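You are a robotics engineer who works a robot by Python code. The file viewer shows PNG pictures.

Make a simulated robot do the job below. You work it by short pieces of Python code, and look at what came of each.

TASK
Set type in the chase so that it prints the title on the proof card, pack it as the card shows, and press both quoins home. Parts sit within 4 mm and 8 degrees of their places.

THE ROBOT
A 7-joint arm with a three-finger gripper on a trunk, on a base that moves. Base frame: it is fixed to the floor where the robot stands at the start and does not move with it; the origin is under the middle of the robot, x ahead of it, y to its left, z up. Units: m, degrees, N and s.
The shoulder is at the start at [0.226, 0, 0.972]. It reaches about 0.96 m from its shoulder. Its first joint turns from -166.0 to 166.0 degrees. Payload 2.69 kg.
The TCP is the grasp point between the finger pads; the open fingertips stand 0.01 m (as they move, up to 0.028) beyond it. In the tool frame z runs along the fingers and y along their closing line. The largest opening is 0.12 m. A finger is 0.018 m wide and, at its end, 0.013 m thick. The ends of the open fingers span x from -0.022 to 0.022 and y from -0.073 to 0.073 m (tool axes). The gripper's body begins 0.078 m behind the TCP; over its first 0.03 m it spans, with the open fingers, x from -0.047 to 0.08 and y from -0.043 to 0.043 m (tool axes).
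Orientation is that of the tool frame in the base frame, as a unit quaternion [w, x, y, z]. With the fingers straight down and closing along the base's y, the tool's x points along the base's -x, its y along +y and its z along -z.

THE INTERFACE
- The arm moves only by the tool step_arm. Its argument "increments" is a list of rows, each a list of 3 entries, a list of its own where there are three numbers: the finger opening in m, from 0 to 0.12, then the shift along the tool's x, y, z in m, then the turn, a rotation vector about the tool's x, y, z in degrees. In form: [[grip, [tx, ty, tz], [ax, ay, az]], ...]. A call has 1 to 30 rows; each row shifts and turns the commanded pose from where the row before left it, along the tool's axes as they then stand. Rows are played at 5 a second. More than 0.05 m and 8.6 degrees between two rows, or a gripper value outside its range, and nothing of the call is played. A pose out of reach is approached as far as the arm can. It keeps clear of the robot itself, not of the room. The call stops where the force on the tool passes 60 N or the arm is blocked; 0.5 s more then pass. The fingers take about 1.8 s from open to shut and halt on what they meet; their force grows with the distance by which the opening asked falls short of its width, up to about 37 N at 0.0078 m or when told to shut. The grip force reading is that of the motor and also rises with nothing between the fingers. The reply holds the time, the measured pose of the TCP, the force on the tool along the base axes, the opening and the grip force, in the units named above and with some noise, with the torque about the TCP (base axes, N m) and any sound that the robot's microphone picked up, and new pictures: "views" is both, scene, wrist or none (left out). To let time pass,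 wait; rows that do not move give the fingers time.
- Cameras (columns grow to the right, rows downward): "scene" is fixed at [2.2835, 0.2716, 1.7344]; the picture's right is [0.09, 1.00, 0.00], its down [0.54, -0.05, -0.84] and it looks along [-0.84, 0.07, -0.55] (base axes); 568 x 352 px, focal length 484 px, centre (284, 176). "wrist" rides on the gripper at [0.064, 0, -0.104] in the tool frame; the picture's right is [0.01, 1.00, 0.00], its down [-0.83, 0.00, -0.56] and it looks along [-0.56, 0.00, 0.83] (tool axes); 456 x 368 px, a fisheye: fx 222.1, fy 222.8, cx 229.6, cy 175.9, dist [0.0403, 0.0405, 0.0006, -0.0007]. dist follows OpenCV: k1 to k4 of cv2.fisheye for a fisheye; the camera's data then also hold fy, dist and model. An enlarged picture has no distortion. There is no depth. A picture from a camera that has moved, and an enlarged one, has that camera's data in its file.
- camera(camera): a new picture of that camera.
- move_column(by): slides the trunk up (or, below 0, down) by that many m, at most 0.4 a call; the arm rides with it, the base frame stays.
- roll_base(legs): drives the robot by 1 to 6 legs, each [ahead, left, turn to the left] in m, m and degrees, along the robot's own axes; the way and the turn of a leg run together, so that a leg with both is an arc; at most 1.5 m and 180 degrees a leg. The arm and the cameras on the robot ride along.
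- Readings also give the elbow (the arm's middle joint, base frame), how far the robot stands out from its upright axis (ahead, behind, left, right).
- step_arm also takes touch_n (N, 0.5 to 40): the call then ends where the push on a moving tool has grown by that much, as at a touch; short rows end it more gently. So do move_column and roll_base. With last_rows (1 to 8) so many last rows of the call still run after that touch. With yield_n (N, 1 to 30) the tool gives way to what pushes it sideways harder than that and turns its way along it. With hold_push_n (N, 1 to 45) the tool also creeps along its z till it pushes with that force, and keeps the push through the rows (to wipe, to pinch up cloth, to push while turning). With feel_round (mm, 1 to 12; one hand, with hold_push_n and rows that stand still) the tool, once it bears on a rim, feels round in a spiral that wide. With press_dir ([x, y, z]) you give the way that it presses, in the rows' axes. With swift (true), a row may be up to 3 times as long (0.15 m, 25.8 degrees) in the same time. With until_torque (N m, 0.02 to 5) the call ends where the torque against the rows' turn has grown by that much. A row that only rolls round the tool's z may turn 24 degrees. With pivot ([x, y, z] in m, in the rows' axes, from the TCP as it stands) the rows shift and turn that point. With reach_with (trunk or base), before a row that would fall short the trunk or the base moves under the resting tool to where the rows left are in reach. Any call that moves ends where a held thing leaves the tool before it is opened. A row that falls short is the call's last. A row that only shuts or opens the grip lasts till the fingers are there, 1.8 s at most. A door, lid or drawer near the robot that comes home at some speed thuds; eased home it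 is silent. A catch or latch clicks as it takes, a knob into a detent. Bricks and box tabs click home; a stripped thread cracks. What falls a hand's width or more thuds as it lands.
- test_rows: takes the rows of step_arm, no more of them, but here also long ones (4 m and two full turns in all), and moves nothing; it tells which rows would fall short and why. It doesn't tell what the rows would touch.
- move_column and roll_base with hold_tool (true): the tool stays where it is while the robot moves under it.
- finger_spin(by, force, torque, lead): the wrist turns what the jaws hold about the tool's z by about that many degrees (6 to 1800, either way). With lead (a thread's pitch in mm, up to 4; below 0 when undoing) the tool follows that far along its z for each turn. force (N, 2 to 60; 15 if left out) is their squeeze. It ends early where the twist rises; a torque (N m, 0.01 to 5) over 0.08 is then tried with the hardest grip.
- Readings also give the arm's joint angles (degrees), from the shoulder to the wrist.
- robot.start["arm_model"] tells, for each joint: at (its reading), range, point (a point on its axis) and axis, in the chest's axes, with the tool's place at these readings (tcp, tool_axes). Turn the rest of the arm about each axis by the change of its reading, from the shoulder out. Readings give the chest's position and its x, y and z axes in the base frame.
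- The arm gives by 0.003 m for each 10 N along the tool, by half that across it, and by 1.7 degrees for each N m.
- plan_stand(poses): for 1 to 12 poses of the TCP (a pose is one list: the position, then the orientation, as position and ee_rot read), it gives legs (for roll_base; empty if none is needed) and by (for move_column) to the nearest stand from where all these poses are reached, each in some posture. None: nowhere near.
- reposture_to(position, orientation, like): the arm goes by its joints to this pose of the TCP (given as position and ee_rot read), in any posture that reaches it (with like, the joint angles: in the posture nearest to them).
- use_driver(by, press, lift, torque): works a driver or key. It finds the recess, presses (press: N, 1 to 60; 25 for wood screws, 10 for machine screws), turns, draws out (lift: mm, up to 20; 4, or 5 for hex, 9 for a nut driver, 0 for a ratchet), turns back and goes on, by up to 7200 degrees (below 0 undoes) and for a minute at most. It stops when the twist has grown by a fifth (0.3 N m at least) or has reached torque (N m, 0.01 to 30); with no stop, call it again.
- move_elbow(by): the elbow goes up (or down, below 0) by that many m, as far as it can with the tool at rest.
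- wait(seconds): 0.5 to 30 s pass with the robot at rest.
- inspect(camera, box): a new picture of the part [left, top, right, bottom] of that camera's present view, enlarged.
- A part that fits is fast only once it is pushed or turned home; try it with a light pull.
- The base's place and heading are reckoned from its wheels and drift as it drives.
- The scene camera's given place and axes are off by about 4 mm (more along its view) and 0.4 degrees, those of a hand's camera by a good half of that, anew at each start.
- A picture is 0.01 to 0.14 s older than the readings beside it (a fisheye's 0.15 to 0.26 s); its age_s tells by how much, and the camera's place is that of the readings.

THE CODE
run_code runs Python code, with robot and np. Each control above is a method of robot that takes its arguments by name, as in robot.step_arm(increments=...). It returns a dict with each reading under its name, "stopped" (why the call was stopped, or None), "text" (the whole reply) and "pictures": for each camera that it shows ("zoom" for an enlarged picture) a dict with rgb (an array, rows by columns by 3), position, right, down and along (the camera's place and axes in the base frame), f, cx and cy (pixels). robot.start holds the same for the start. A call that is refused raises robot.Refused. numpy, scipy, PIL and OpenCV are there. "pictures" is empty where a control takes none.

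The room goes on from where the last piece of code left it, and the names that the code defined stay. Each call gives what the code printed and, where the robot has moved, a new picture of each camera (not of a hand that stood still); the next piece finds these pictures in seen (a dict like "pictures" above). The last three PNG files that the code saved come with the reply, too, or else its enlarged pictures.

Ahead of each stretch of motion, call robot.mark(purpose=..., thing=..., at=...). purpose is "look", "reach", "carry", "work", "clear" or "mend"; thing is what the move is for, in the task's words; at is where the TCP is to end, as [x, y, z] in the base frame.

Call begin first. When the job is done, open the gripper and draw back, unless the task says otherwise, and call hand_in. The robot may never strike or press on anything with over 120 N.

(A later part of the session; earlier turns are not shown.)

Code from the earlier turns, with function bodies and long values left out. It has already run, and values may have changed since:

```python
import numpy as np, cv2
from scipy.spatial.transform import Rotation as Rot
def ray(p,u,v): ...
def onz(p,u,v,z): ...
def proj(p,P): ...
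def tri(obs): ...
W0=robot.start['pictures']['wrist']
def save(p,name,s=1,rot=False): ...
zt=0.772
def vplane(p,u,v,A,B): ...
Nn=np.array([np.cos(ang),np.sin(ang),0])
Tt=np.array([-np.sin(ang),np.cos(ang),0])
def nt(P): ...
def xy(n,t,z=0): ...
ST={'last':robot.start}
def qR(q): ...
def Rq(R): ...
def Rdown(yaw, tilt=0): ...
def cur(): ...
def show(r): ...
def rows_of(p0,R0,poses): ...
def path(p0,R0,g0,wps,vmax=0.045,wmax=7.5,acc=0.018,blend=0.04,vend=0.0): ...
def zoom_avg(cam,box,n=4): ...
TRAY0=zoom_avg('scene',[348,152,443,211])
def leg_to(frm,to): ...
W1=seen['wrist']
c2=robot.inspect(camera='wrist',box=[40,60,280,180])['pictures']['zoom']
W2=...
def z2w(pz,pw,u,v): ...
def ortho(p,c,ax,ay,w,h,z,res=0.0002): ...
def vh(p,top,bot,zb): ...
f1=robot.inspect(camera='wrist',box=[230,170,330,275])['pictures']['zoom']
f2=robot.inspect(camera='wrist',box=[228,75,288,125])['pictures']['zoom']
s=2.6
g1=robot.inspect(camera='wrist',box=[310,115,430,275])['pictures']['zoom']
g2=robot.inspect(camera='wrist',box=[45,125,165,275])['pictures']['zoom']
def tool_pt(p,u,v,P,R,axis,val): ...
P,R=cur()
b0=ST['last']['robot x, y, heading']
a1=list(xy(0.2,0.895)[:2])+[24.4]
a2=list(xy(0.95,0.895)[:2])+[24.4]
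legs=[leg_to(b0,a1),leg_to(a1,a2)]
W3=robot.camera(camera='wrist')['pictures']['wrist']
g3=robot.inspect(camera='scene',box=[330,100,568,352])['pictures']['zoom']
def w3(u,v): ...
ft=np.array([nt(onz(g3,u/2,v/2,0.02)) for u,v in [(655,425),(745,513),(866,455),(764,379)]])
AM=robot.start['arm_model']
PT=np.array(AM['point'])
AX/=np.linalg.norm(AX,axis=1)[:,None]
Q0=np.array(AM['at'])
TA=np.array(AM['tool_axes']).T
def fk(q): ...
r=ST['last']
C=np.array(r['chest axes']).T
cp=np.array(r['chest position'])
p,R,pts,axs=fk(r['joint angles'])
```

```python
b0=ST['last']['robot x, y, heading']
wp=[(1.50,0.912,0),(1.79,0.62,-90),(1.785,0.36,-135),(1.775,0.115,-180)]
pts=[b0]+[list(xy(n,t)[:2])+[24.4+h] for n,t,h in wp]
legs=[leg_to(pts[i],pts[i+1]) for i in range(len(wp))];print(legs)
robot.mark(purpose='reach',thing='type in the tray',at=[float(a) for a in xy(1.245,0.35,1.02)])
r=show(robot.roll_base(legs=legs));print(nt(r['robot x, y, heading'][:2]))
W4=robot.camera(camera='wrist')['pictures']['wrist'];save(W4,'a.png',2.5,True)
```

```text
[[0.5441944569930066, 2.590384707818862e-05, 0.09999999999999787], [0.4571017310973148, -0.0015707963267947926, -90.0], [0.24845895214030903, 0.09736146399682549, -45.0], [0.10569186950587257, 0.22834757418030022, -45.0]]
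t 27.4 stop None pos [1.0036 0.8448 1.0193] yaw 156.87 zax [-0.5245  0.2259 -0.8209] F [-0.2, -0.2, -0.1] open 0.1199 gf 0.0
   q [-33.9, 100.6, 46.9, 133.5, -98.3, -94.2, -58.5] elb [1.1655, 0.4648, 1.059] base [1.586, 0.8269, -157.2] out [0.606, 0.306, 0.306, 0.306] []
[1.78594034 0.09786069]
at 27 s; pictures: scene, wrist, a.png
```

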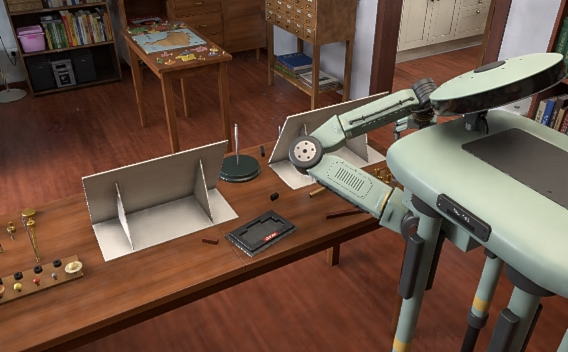

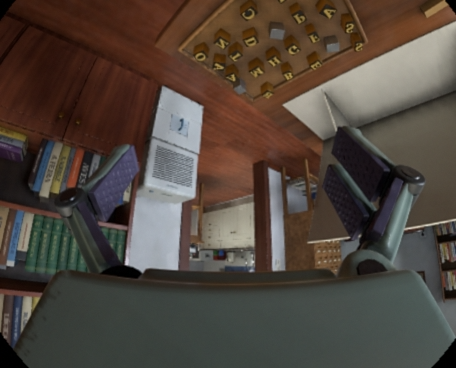

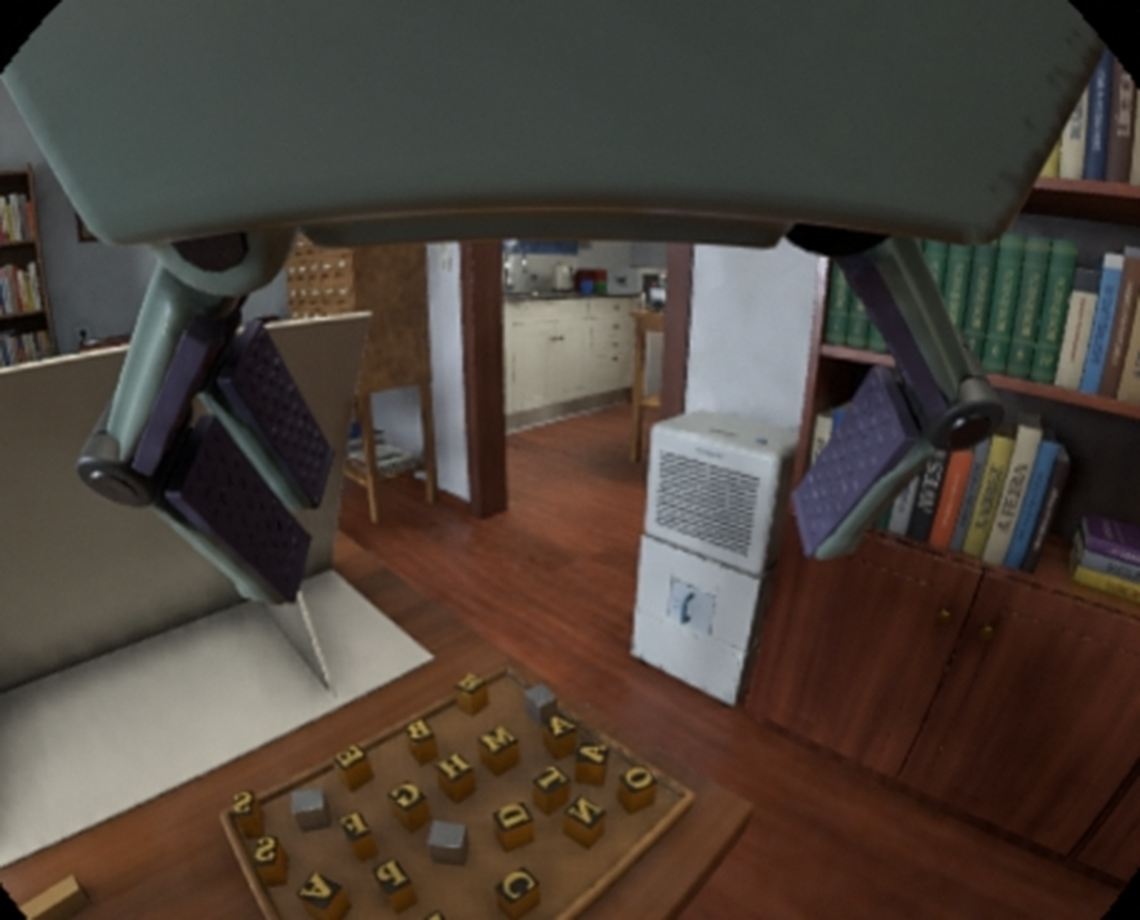

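```python
for i in range(4):
    r=robot.camera(camera='wrist');p=r['pictures']['wrist'];print(p['position'],p['right'],p['along'],r.get('position'),r.get('ee_rot'))
print(r.keys());print(r['text'])
FA=zoom_avg('wrist',[322,120,398,206],3);FB=zoom_avg('wrist',[312,160,388,240],3);FC=zoom_avg('wrist',[70,140,146,226],3)
def gam(p,g=0.55): return (255*(p['rgb']/255.)**g).astype(np.uint8)
save(gam(FA),'a.png',2);save(gam(FB),'b.png',2);save(gam(FC),'c.png',2)
for p in (FA,FB,FC): print(p['position'],p['along'],p['f'],p['cx'],p['cy'],p['rgb'].shape)
```

```text
[1.1063 0.8014 1.0682] [-0.3911 -0.9204 -0.0067] [-0.856   0.3665 -0.3646] None None
[1.1063 0.8014 1.0682] [-0.3911 -0.9204 -0.0067] [-0.856   0.3665 -0.3646] None None
[1.1063 0.8014 1.0682] [-0.3911 -0.9204 -0.0067] [-0.856   0.3665 -0.3646] None None
[1.1063 0.8014 1.0682] [-0.3911 -0.9204 -0.0067] [-0.856   0.3665 -0.3646] None None
dict_keys(['stopped', 'text', 'taken', 'pictures'])
taken
[1.1063 0.8014 1.0682] [-0.856   0.3665 -0.3646] 947.2 -415.3 295.4 (456, 456, 3)
[1.1063 0.8014 1.0682] [-0.856   0.3665 -0.3646] 979.5 -379.0 100.0 (456, 456, 3)
[1.1063 0.8014 1.0682] [-0.856   0.3665 -0.3646] 992.3 845.5 189.5 (456, 456, 3)
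at 27 s; pictures: a.png, b.png, c.png
```

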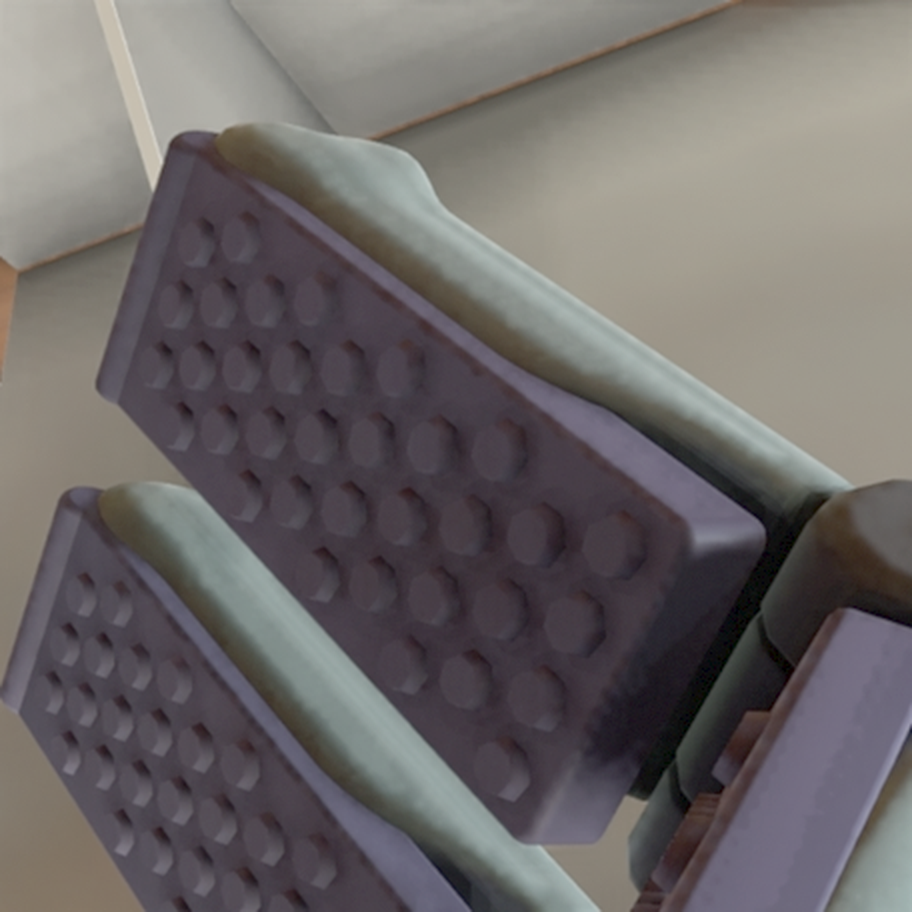

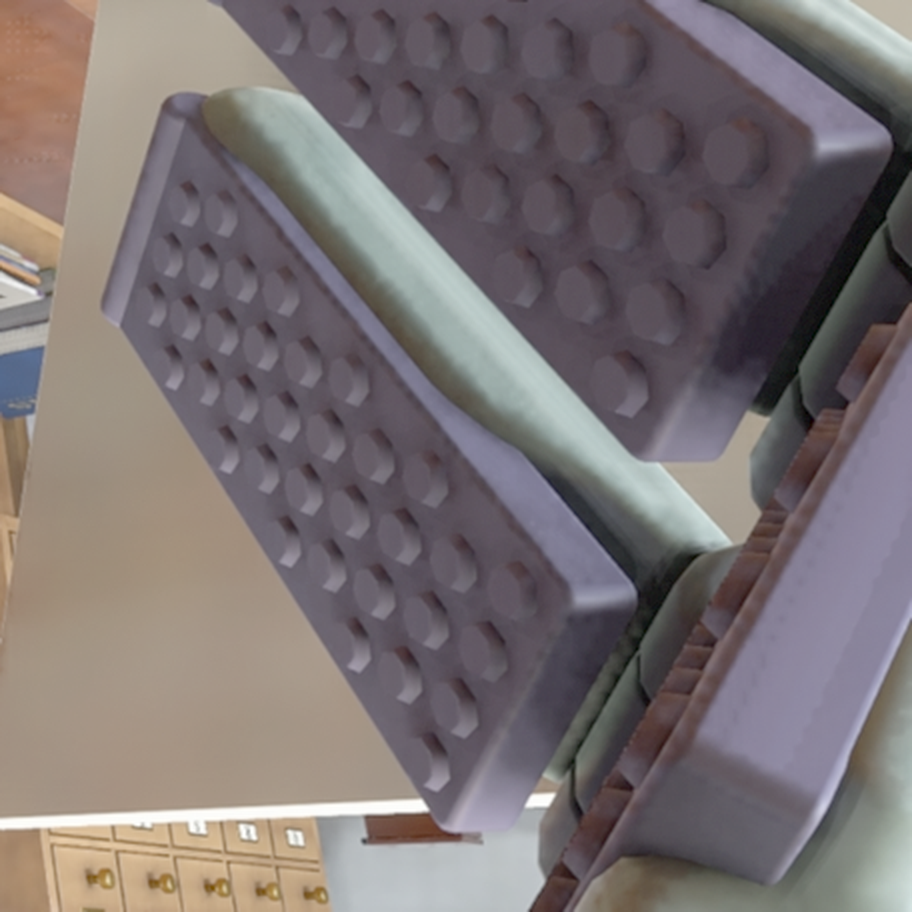

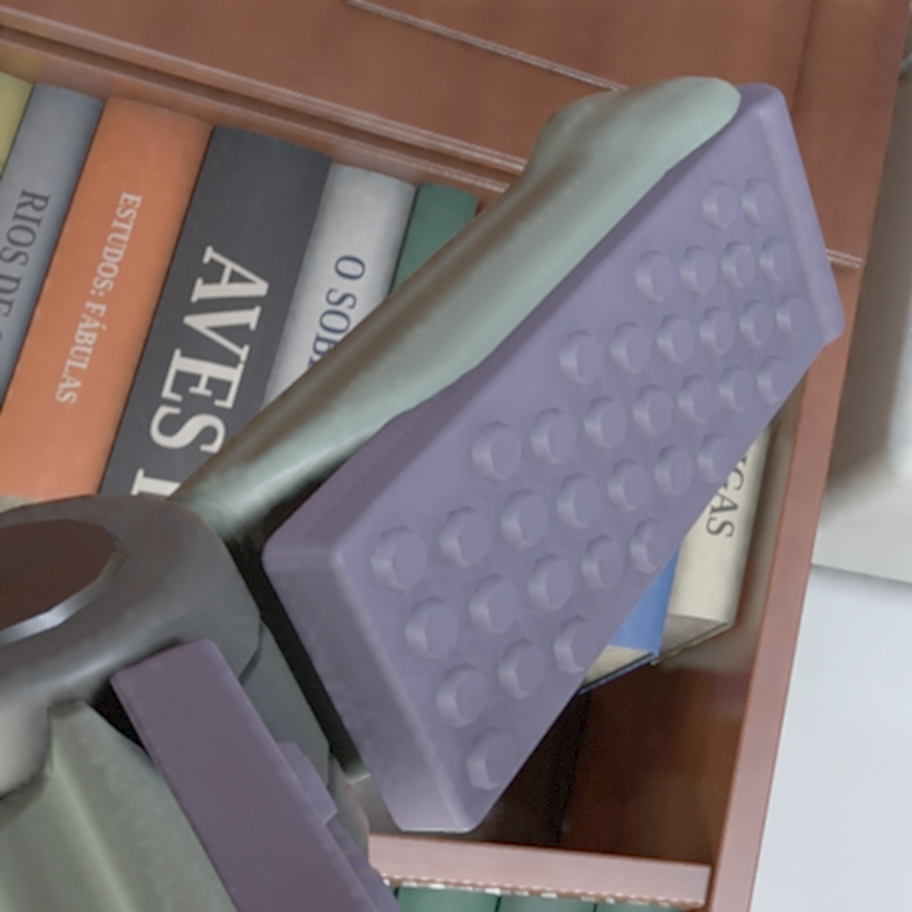

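```python
from scipy.optimize import least_squares
A_={1:[(239,237),(313,298),(397,368),(497,448),(612,543)],2:[(196,243),(263,302),(342,369),(432,447),(535,535)],3:[(218,302),(289,368),(369,439),(463,526),(574,622)],4:[(176,304),(241,367),(315,437),(399,517),(497,608)],5:[(197,366),(265,433),(342,508),(431,597),(536,697)],6:[(159,366),(219,429),(289,502),(372,583),(465,680)],7:[(180,426),(243,495),(317,573),(402,664),(500,769)]}
B_={1:[(218,213),(279,290),(347,377),(424,476),(512,589)],2:[(185,203),(239,278),(301,361),(372,455),(451,561)],3:[(201,265),(260,344),(325,433),(398,534),(481,650)],4:[(166,255),(219,331),(280,415),(347,510),(424,618)],5:[(184,317),(240,397),(302,487),(372,590),(452,708)],6:[(152,304),(203,381),(260,467),(326,564),(399,674)],7:[(170,366),(224,447),(284,539),(351,644),(427,762)]}
C_={1:[(722,203),(656,276),(583,355),(499,451),(402,558)],2:[(758,201),(700,268),(633,346),(555,436),(467,537)],3:[(739,262),(677,338),(605,422),(525,520),(435,626)],4:[(776,259),(717,330),(654,411),(580,501),(495,603)],5:[(757,321),(696,398),(630,485),(553,581),(465,694)],6:[(792,316),(737,387),(674,470),(603,562),(523,668)],7:[(774,379),(715,456),(648,545),(575,645),(494,758)]}
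obs=[]
for D,p,fi in ((A_,FA,0),(B_,FB,1),(C_,FC,2)):
    for c,l in D.items():
        for k,(u,v) in enumerate(l):
            obs.append((fi,4-c,2*k+(c%2),(u/2-p['cx'])/p['f'],(v/2-p['cy'])/p['f'],p['f']))
obs=np.array(obs)
# nominal mount from the readings so far
def camR(p): 
    M=np.array([p['right'],p['down'],p['along']]).T;return Rot.from_matrix(M)
ms=[]
r0=robot.start
for p,pos,q in [(W0,r0['position'],r0['ee_rot']),(W1,[0.3827,0.4431,1.0191],[0.292,-0.2,0.933,0.06]),(W4,ST['last']['position'],ST['last']['ee_rot'])]:
    R=qR(q);print(R.inv().apply(np.array(p['position'])-pos).round(4),(R.inv()*camR(p)).as_matrix().round(4).T.tolist())
    ms.append(R.inv()*camR(p))
RM0=Rot.concatenate(ms).mean();TM0=np.array([0.064,0,-0.104])
def model(x,o):
    fi=o[:,0].astype(int)
    X=np.array([x[9],-x[9],0])[fi]+o[:,1]*x[6];Z=x[8]-o[:,2]*x[7]
    Y=np.array([1,1,-1])[fi]*(0.05995+x[10]*o[:,2]*x[7])
    P=np.c_[X,Y,Z]-np.array([x[0],x[1],-0.104]);Pc=(RM0*Rot.from_rotvec(x[3:6])).inv().apply(P)
    return Pc[:,:2]/Pc[:,2:]
def res(x,free): 
    return np.r_[((model(x,obs)-obs[:,3:5])*obs[:,5:6]).ravel(),x[2]*1e3,x[10]*(1 if free else 1e5)]
for free in (0,1):
    s=least_squares(res,[0.064,0,0,0,0,0,0.002,0.0045,0.004,0.013,0],args=(free,),x_scale=1e-3)
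    print(s.x.round(5),np.degrees(s.x[3:6]).round(2),'rms',np.sqrt(np.mean(s.fun**2)))
    cov=np.linalg.inv(s.jac.T@s.jac)*np.mean(s.fun**2);print('  sd',np.sqrt(np.diag(cov)).round(5))
    if not free: XC=s.x.copy()
```

```text
[ 0.0652  0.0009 -0.1032] [[0.0055, 1.0, 0.0016], [-0.8326, 0.0054, -0.5539], [-0.5539, 0.0017, 0.8326]]
[ 0.0643  0.0007 -0.1027] [[0.002, 1.0, -0.0021], [-0.8309, 0.0005, -0.5564], [-0.5564, 0.0028, 0.8309]]
[ 0.0636 -0.0005 -0.1038] [[0.0041, 1.0, 0.0027], [-0.831, 0.0049, -0.5562], [-0.5562, 0.0, 0.831]]
[ 0.0617  -0.00312  0.       0.01168  0.0041  -0.00124  0.00206  0.00425
  0.00423  0.01275  0.     ] [ 0.67  0.23 -0.07] rms 0.9514569935973989
  sd [8.00e-05 1.50e-04 9.50e-04 8.50e-04 1.06e-03 1.80e-04 1.00e-05 1.00e-05
 7.00e-05 2.00e-05 1.00e-05]
[ 0.06346 -0.00211  0.      -0.0023  -0.00324 -0.00088  0.00209  0.00417
  0.00365  0.01289  0.0229 ] [-0.13 -0.19 -0.05] rms 0.5415942197019762
  sd [1.00e-04 1.00e-04 5.40e-04 8.40e-04 7.30e-04 1.10e-04 0.00e+00 0.00e+00
 5.00e-05 1.00e-05 1.12e-03]
at 27 s; pictures: none, as the robot has not moved
```

```python
XC=s.x.copy()
CAL={'t':np.array([XC[0],XC[1],-0.104]),'R':RM0*Rot.from_rotvec(XC[3:6])}
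LOG=[]
def toolpose(p):
    R=camR(p)*RM0.inv();return np.array(p['position'])-R.apply(TM0),R
def fix(p,cal=None):
    cal=cal or CAL
    raw=p.get('raw',p);P,R=toolpose(raw);M=(R*cal['R']).as_matrix();q=dict(raw)
    q.update(position=P+R.apply(cal['t']),right=M[:,0],down=M[:,1],along=M[:,2],raw=raw);return q
for i in range(4):
    r=robot.wait(seconds=0.5);p=robot.camera(camera='wrist')['pictures']['wrist'];LOG.append((r,p))
    print(r['position'],r['ee_rot'],r['joint angles'],p['position'],p['right'],p['along'])
ST['last']=r
T4=fix(zoom_avg('wrist',[165,0,375,110],2));save(T4,'a.png',2.5,True)
save(ortho(T4,xy(1.16,0.385),Tt,Nn,0.28,0.24,0.795,0.00025),'b.png')
save(ortho(TRAY0,xy(1.13,0.355),Tt,Nn,0.28,0.24,0.795,0.00025),'c.png')
```

```text
[1.0036, 0.8444, 1.0193] [-0.061, 0.935, -0.191, -0.293] [-33.9, 100.5, 46.9, 133.5, -98.3, -94.2, -58.5] [1.1063 0.801  1.0681] [-0.3914 -0.9202 -0.0072] [-0.8559  0.3669 -0.3644]
[1.0036, 0.8444, 1.0193] [-0.061, 0.935, -0.191, -0.293] [-33.9, 100.5, 46.9, 133.5, -98.3, -94.2, -58.5] [1.1063 0.801  1.0681] [-0.3914 -0.9202 -0.0071] [-0.8559  0.3669 -0.3645]
[1.0036, 0.8444, 1.0193] [-0.061, 0.935, -0.191, -0.293] [-33.9, 100.5, 46.9, 133.5, -98.3, -94.2, -58.5] [1.1063 0.801  1.0681] [-0.3915 -0.9202 -0.0071] [-0.8559  0.3669 -0.3644]
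[1.0036, 0.8444, 1.0193] [-0.061, 0.935, -0.191, -0.293] [-33.9, 100.5, 46.9, 133.5, -98.3, -94.2, -58.5] [1.1063 0.801  1.0681] [-0.3914 -0.9202 -0.0071] [-0.8559  0.3669 -0.3644]
at 29 s; pictures: scene, wrist, a.png, b.png, c.png
```

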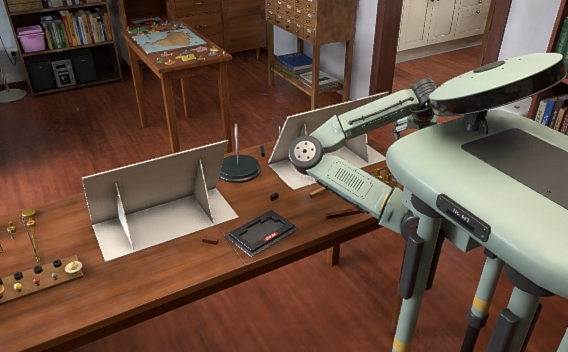

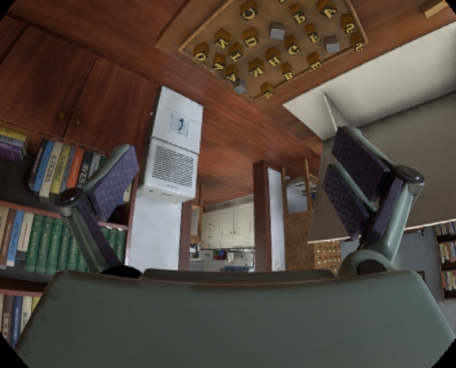

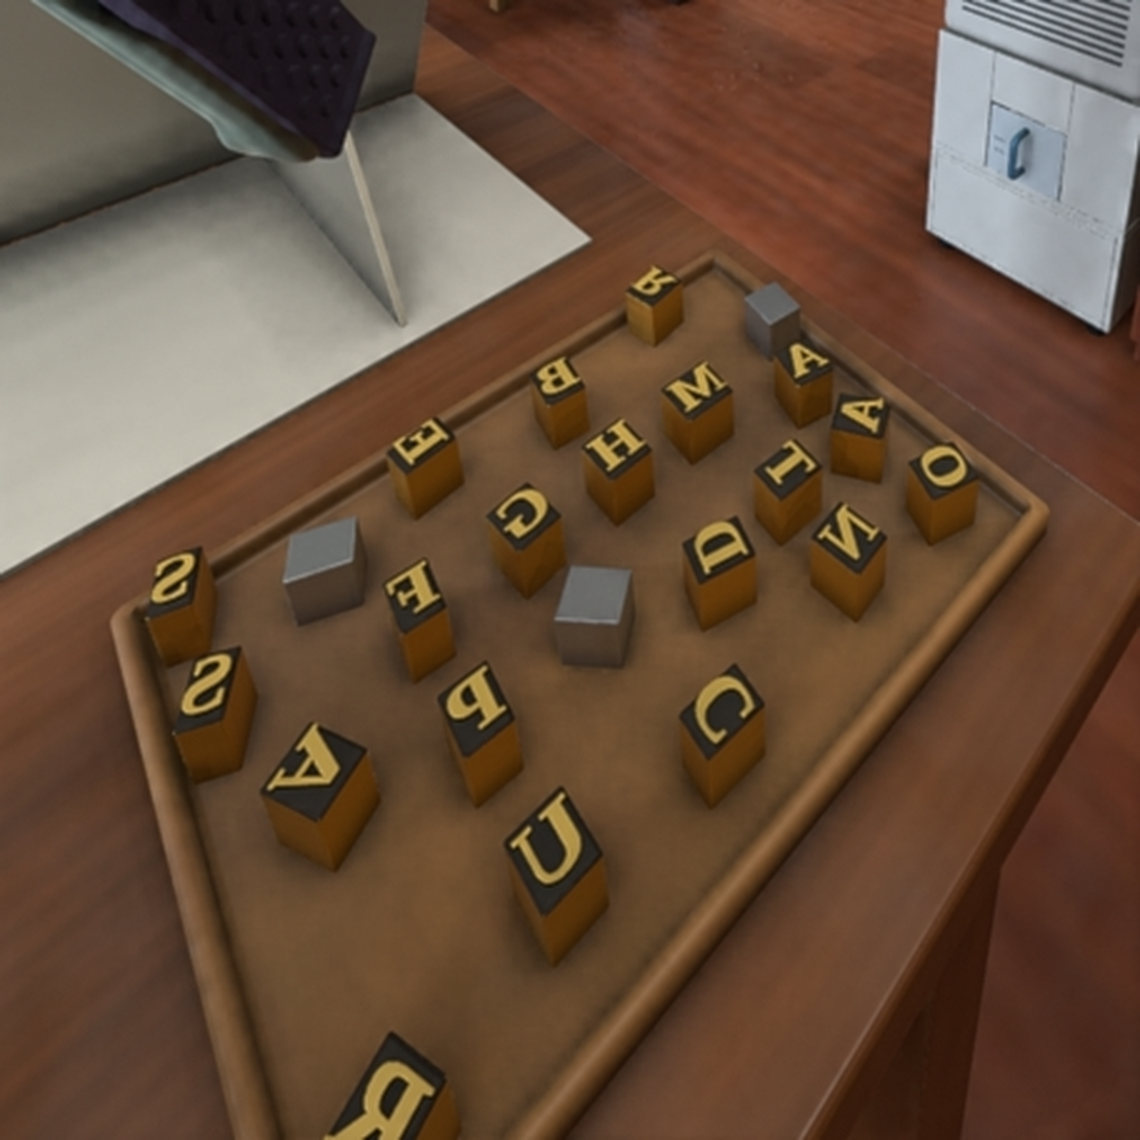

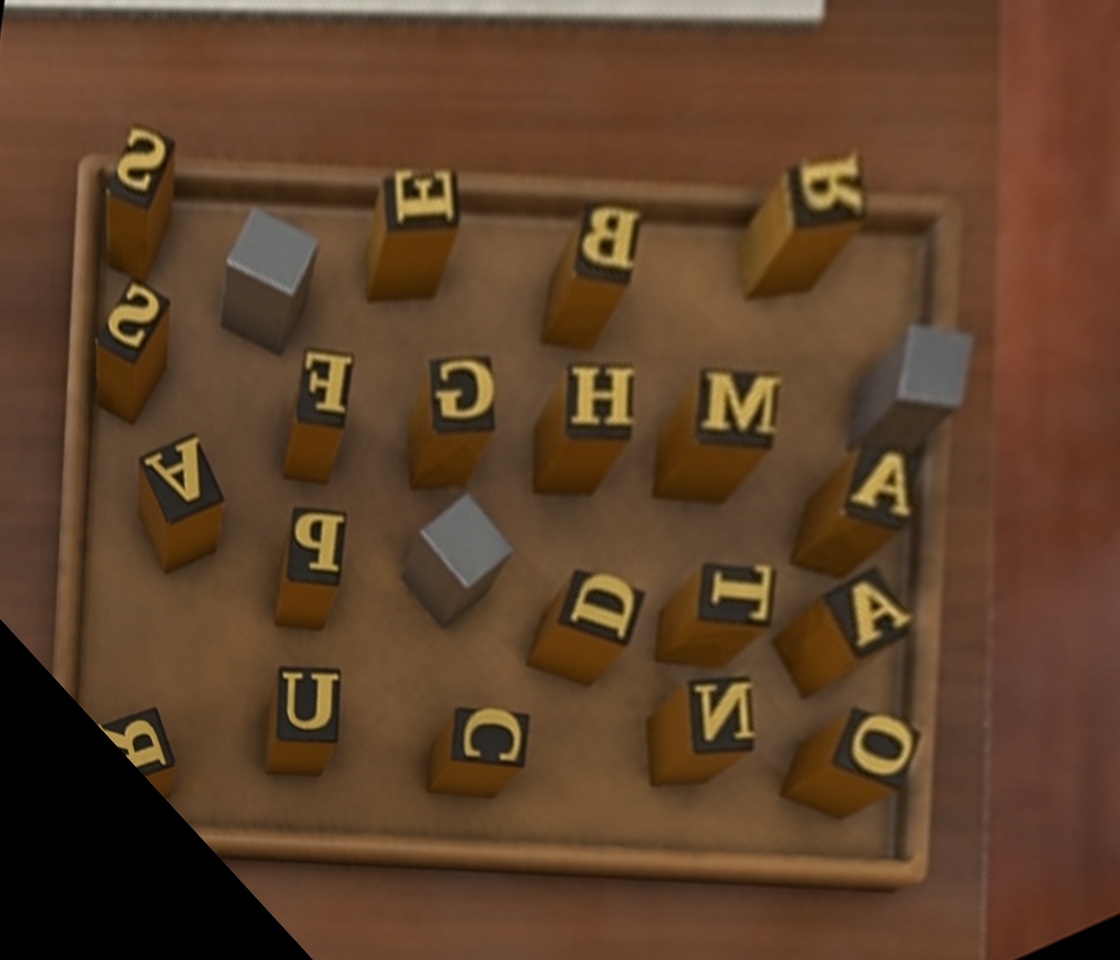

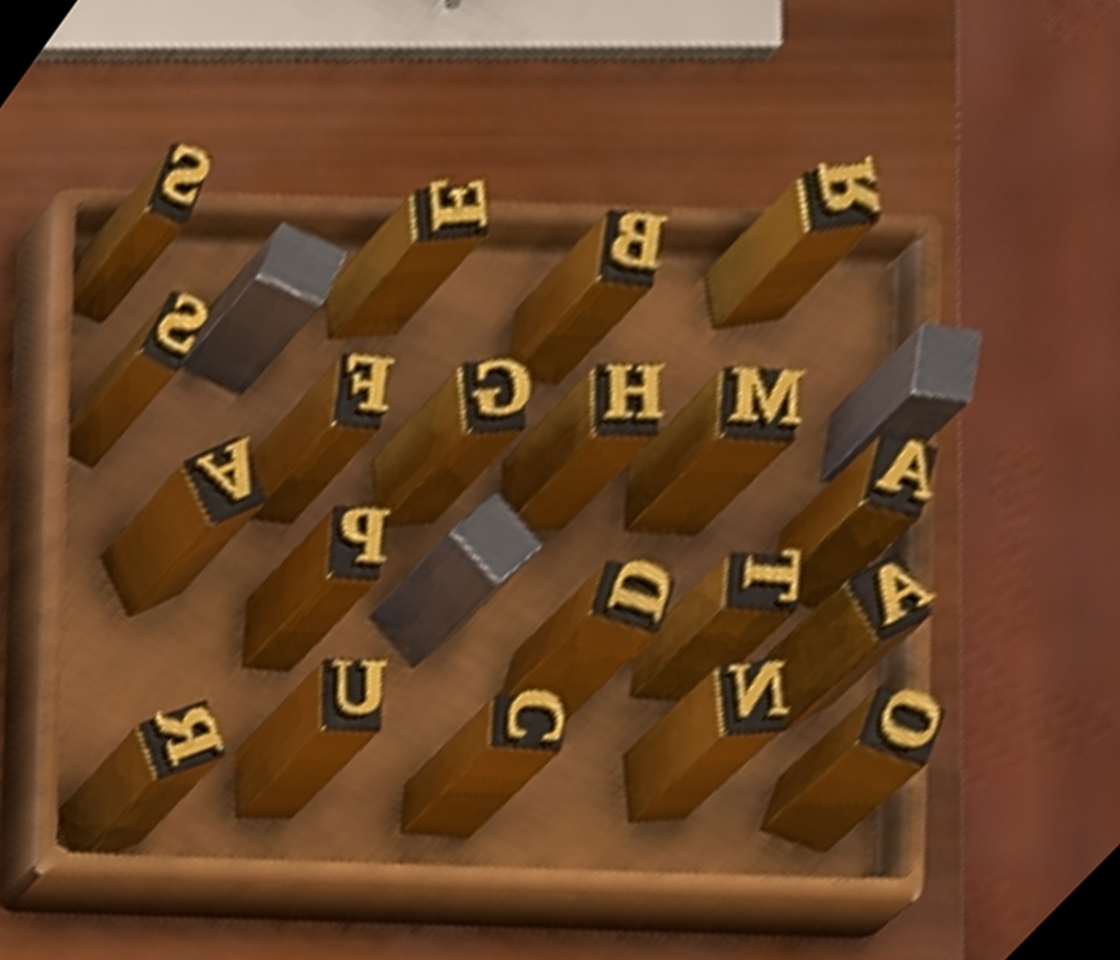

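```python
camxy=np.array(T4['position']);ZS=0.808
def o2w(u,v):
    P=xy(1.16,0.385,0.795)+(u-560)*0.00025*Tt+(v-480)*0.00025*Nn
    return camxy+(P-camxy)*(camxy[2]-ZS)/(camxy[2]-0.795)
def hd(du,dv):
    d=du*Tt+dv*Nn;return np.degrees(np.arctan2(d[1],d[0]))
raw={'S1':(142,165,.39,-.92,11.2),'S2':(135,318,.45,-.89,11.2),'sp1':(272,252,62,35,14.8),'E':(422,200,1,0,13),'B':(606,243,.17,-.98,14),'R1':(826,192,-.98,.2,14.8),
'sp3':(935,365,-.22,.97,14.8),'F':(324,387,.1,-1,12.3),'G':(461,394,0,-1,15),'H':(599,402,.05,-1,15.5),'M':(738,406,.05,-1,18.5),'A2':(882,487,.2,-.98,14.8),
'A1':(182,478,.37,.93,14.8),'P':(317,545,.05,-1,12.8),'sp2':(466,540,46,55,14.8),'D':(601,606,.97,.25,14.2),'T':(737,594,1,.03,14),'A3':(870,610,-.55,-.83,14.8),
'R2':(132,745,.93,-.37,14.8),'U':(309,706,0,-1,14.8),'C':(491,737,-1,-.05,13.5),'N':(722,712,0,-1,14.8),'O':(877,745,.37,-.93,14.8)}
SORT={k:dict(p=o2w(u,v),a=hd(du,dv),w=w*1e-3,d=0.0178) for k,(u,v,du,dv,w) in raw.items()}
def rect(c,a,lx,ly):  # lx along direction a
    e=np.array([np.cos(np.radians(a)),np.sin(np.radians(a))]);f=np.array([-e[1],e[0]])
    return np.array([c[:2]+sx*lx/2*e+sy*ly/2*f for sx,sy in((1,1),(-1,1),(-1,-1),(1,-1))])
def pdist(A,B):
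    best=-1
    for P,Q in((A,B),(B,A)):
        for i in range(4):
            e=P[(i+1)%4]-P[i];n=np.array([e[1],-e[0]]);n/=np.linalg.norm(n)
            if n@(P.mean(0)-P[i])>0:n=-n
            best=max(best,((Q-P[i])@n).min())
    return best
def fingers(c,yaw,op,xo=0):
    ex=-np.array([np.cos(np.radians(yaw)),np.sin(np.radians(yaw))]);ey=np.array([ex[1],-ex[0]]);h=op/2+0.0065
    return [rect(c[:2]+ex*(x+xo)+ey*s*h,yaw,0.018,0.013) for x,s in((0,-1),(.013,1),(-.013,1))]
def clear(k,mode,gone,c=0.002):
    s=SORT[k];yaw=s['a']-90+90*mode   # mode 0: double finger on the head side
    op=(s['d'] if mode%2==0 else s['w'])+2*c
    return min((pdist(F,rect(o['p'],o['a'],o['d'],o['w'])),j) for F in fingers(s['p'],yaw,op) for j,o in SORT.items() if j!=k and j not in gone)
def wrap(a): return (a+180)%360-180
def table(order):
    gone=[]
    for k in order:
        print(k.ljust(4),nt(SORT[k]['p']).round(3)[:2],' | '.join('m%d yaw%5.0f %5.1f %-3s'%(m,wrap(SORT[k]['a']-90+90*m-204.4),1e3*clear(k,m,gone)[0],clear(k,m,gone)[1]) for m in range(4)));gone.append(k)
table(['sp2','C','A3','N','T','O','S2','sp1','D','A2','sp3','S1','E','R2','R1','A1'])
print();table(['sp3','C','A2','N','T','O','S1','sp1','D','A3','sp2','S2','E','R2','R1','A1'])
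print();table(['sp1']);table(['A1'])
```

```text
sp2  [1.183 0.357] m0 yaw  130  -2.6 D   | m1 yaw -140  -5.4 G   | m2 yaw  -50  -6.6 G   | m3 yaw   40  -2.4 P  
C    [1.23  0.363] m0 yaw   -3  11.9 U   | m1 yaw   87   6.5 D   | m2 yaw  177   3.3 D   | m3 yaw  -93   3.9 D  
A3   [1.199 0.454] m0 yaw  -56 -12.1 A2  | m1 yaw   34  -8.1 T   | m2 yaw  124  -7.3 O   | m3 yaw -146 -10.7 A2 
N    [1.224 0.418] m0 yaw  -90  -3.1 T   | m1 yaw    0  -1.9 D   | m2 yaw   90  -3.0 T   | m3 yaw  180  -1.2 T  
T    [1.196 0.422] m0 yaw  178  -1.9 D   | m1 yaw  -92   2.9 A2  | m2 yaw   -2  -0.7 D   | m3 yaw   88   2.3 D  
O    [1.232 0.455] m0 yaw -112  24.1 A2  | m1 yaw  -22  25.9 A2  | m2 yaw   68  26.4 A2  | m3 yaw  158  31.5 A2 
S2   [1.13  0.279] m0 yaw -117  -2.6 sp1 | m1 yaw  -27   2.0 S1  | m2 yaw   63  -1.7 A1  | m3 yaw  153  -0.6 sp1
sp1  [1.114 0.311] m0 yaw  151  -6.5 F   | m1 yaw -119  -3.4 E   | m2 yaw  -29   4.0 F   | m3 yaw   61  -4.6 F  
D    [1.199 0.389] m0 yaw  166  20.2 H   | m1 yaw -104  14.5 H   | m2 yaw  -14  14.3 G   | m3 yaw   76  16.1 H  
A2   [1.17  0.456] m0 yaw -102  -2.0 sp3 | m1 yaw  -12   4.6 M   | m2 yaw   78  -1.9 sp3 | m3 yaw  168  -0.1 sp3
sp3  [1.141 0.469] m0 yaw   77  11.3 M   | m1 yaw  167  13.5 M   | m2 yaw -103   7.3 R1  | m3 yaw  -13   8.9 R1 
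S1   [1.094 0.28 ] m0 yaw -113  31.9 E   | m1 yaw  -23  31.4 F   | m2 yaw   67  30.0 F   | m3 yaw  157  31.4 F  
E    [1.102 0.347] m0 yaw -180  11.5 B   | m1 yaw  -90  15.4 F   | m2 yaw    0  12.8 B   | m3 yaw   90  13.4 B  
R2   [1.232 0.278] m0 yaw -158   8.5 U   | m1 yaw  -68  17.8 U   | m2 yaw   22   9.2 U   | m3 yaw  112  10.4 U  
R1   [1.1   0.443] m0 yaw   12  15.8 M   | m1 yaw  102  15.9 M   | m2 yaw -168  20.1 B   | m3 yaw  -78  19.1 M  
A1   [1.168 0.29 ] m0 yaw  112  -3.4 P   | m1 yaw -158  -3.0 P   | m2 yaw  -68   8.4 P   | m3 yaw   22   7.0 P  

sp3  [1.141 0.469] m0 yaw   77  -1.7 A2  | m1 yaw  167   8.1 A2  | m2 yaw -103  -1.8 A2  | m3 yaw  -13   0.3 A2 
C    [1.23  0.363] m0 yaw   -3  11.9 U   | m1 yaw   87   6.5 D   | m2 yaw  177   3.3 D   | m3 yaw  -93   3.9 D  
A2   [1.17  0.456] m0 yaw -102  -6.2 A3  | m1 yaw  -12   1.5 T   | m2 yaw   78  -2.9 A3  | m3 yaw  168   2.2 A3 
N    [1.224 0.418] m0 yaw  -90  -3.1 T   | m1 yaw    0  -1.9 D   | m2 yaw   90  -3.0 T   | m3 yaw  180  -1.2 T  
T    [1.196 0.422] m0 yaw  178  -1.9 D   | m1 yaw  -92   6.4 A3  | m2 yaw   -2  -3.3 A3  | m3 yaw   88   2.3 D  
O    [1.232 0.455] m0 yaw -112  -5.8 A3  | m1 yaw  -22  -3.7 A3  | m2 yaw   68  -2.2 A3  | m3 yaw  158   9.1 A3 
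S1   [1.094 0.28 ] m0 yaw -113   1.0 S2  | m1 yaw  -23   6.8 sp1 | m2 yaw   67   1.0 S2  | m3 yaw  157   2.9 S2 
sp1  [1.114 0.311] m0 yaw  151  -6.5 F   | m1 yaw -119  -3.4 E   | m2 yaw  -29  -1.4 S2  | m3 yaw   61  -4.6 F  
D    [1.199 0.389] m0 yaw  166  -0.4 sp2 | m1 yaw -104   1.8 sp2 | m2 yaw  -14  -0.4 sp2 | m3 yaw   76  11.2 sp2
A3   [1.199 0.454] m0 yaw  -56  21.3 M   | m1 yaw   34  25.9 M   | m2 yaw  124  21.3 M   | m3 yaw -146  23.2 M  
sp2  [1.183 0.357] m0 yaw  130   1.8 G   | m1 yaw -140  -5.4 G   | m2 yaw  -50  -6.6 G   | m3 yaw   40  -2.4 P  
S2   [1.13  0.279] m0 yaw -117   8.1 A1  | m1 yaw  -27   9.2 A1  | m2 yaw   63  -1.7 A1  | m3 yaw  153   0.6 A1 
E    [1.102 0.347] m0 yaw -180  11.5 B   | m1 yaw  -90  15.4 F   | m2 yaw    0  12.8 B   | m3 yaw   90  13.4 B  
R2   [1.232 0.278] m0 yaw -158   8.5 U   | m1 yaw  -68  17.8 U   | m2 yaw   22   9.2 U   | m3 yaw  112  10.4 U  
R1   [1.1   0.443] m0 yaw   12  15.8 M   | m1 yaw  102  15.9 M   | m2 yaw -168  20.1 B   | m3 yaw  -78  19.1 M  
A1   [1.168 0.29 ] m0 yaw  112  -3.4 P   | m1 yaw -158  -3.0 P   | m2 yaw  -68   8.4 P   | m3 yaw   22   7.0 P  

sp1  [1.114 0.311] m0 yaw  151  -6.5 F   | m1 yaw -119  -3.4 E   | m2 yaw  -29  -1.4 S2  | m3 yaw   61  -4.6 F  
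A1   [1.168 0.29 ] m0 yaw  112  -3.4 P   | m1 yaw -158  -3.0 P   | m2 yaw  -68   6.3 S2  | m3 yaw   22   7.0 P
at 29 s; pictures: none, as the robot has not moved
```

```python
HEAD=204.4
def RY(y): return Rdown(HEAD+y)
def yaw_of(R): M=R.as_matrix();return wrap(np.degrees(np.arctan2(-M[0,1],M[1,1]))-HEAD)
ST['g']=0.12
def play(poses,start=None,views='none',test=True,**kw):
    p0,R0=start or cur();rows=rows_of(p0,R0,poses)
    if test and len(rows)<=30:
        t=robot.test_rows(increments=rows)['text']
        if not t.startswith('every'): raise RuntimeError(t)
    n=int(np.ceil(len(rows)/30));m=int(np.ceil(len(rows)/n))
    for i in range(0,len(rows),m):
        r=robot.step_arm(increments=rows[i:i+m],views=views,**kw);ST['last']=r
        if r['stopped']: break
    ST['g']=poses[-1][2]
    show(r);print('   err mm',((np.array(r['position'])-poses[-1][0])*1e3).round(1),'deg',(qR(r['ee_rot'])*poses[-1][1].inv()).as_rotvec(degrees=True).round(2),'rows',len(rows))
    return r
def go(wps,views='none',pk={},**kw):
    p0,R0=cur();return play(path(p0,R0,ST['g'],wps,**pk),views=views,**kw)
def mark(pu,th,at): robot.mark(purpose=pu,thing=th,at=[round(float(a),4) for a in at])
s=SORT['sp3'];tp=np.r_[s['p'][:2],0.93]
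mark('reach','space',np.r_[s['p'][:2],0.83])
r=go([(tp,RY(-13),0.022)],views='wrist')
W5=r['pictures']['wrist'];LOG.append((r,W5))
P,R=toolpose(W5);print(P-r['position'],(R*qR(r['ee_rot']).inv()).as_rotvec(degrees=True))
save(W5,'a.png',2.5,True)
```

```text
t 31.9 stop None pos [0.8471 0.8995 0.9293] yaw -168.86 zax [ 0.0036  0.0044 -1.    ] F [0.5, 0.7, 0.6] open 0.0214 gf 0.0
   q [-4.1, 104.4, 77.2, 83.3, -103.6, -103.9, -71.0] elb [1.0476, 0.6165, 1.0681] base [1.5861, 0.8266, -157.2] out [0.702, 0.306, 0.306, 0.396] []
   err mm [ 1.6  1.  -0.7] deg [ 0.25 -0.21 -0.26] rows 10
[-0.00013784  0.00191522  0.00014985] [0.04561272 0.12586991 0.05677767]
at 32 s; pictures: scene, wrist, a.png
```

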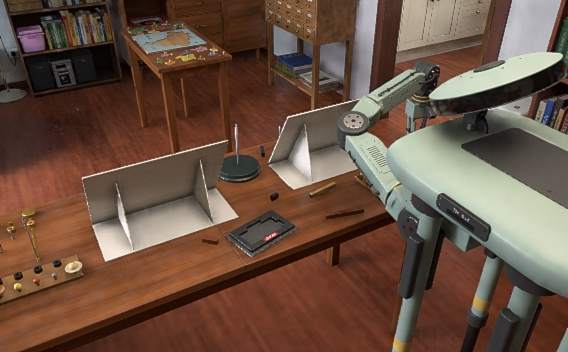

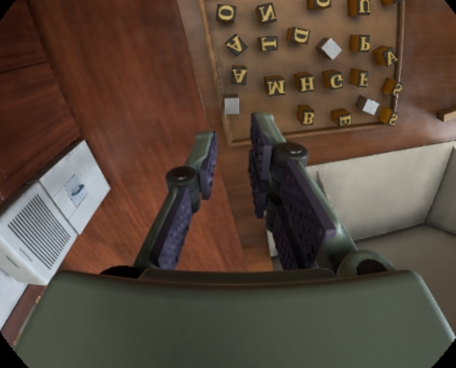

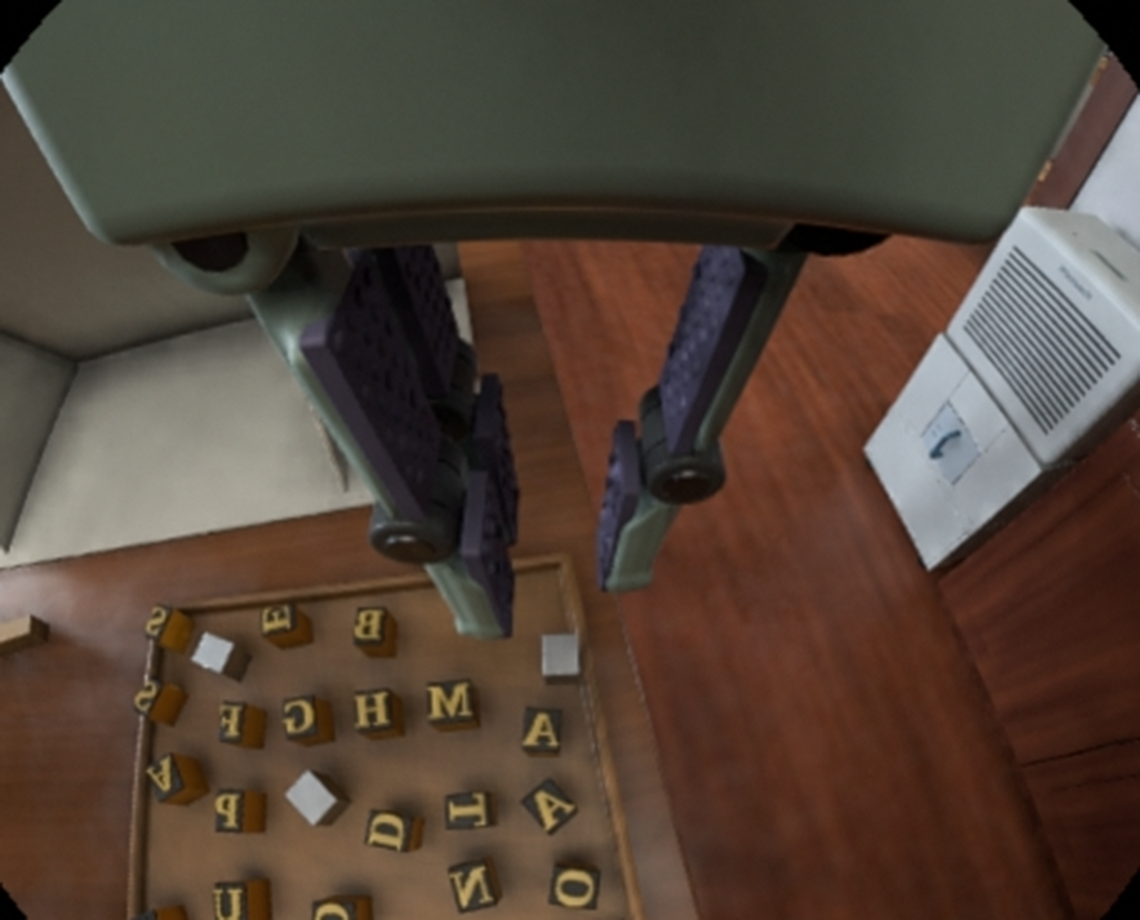

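```python
def zoom_at(P,half,n=2,cam='wrist',base=None):
    base=base or robot.camera(camera='wrist')['pictures']['wrist']
    uv=proj(fix(base),P)[0];u,v=uv
    b=[int(max(0,min(456-2*half,u-half))),int(max(0,min(368-2*half,v-half)))];b+=[b[0]+2*half,b[1]+2*half]
    return fix(zoom_avg(cam,b,n))
T5a=fix(zoom_avg('wrist',[200,0,320,130],2));T5b=fix(zoom_avg('wrist',[290,0,410,135],2))
c0=xy(1.16,0.385)
save(ortho(T5a,c0,Tt,Nn,0.24,0.2,ZS,0.0002),'a.png');save(ortho(T5b,c0,Tt,Nn,0.24,0.2,ZS,0.0002),'b.png');save(ortho(T4,c0,Tt,Nn,0.24,0.2,ZS,0.0002),'c.png')
```

```text
at 32 s; pictures: a.png, b.png, c.png
```

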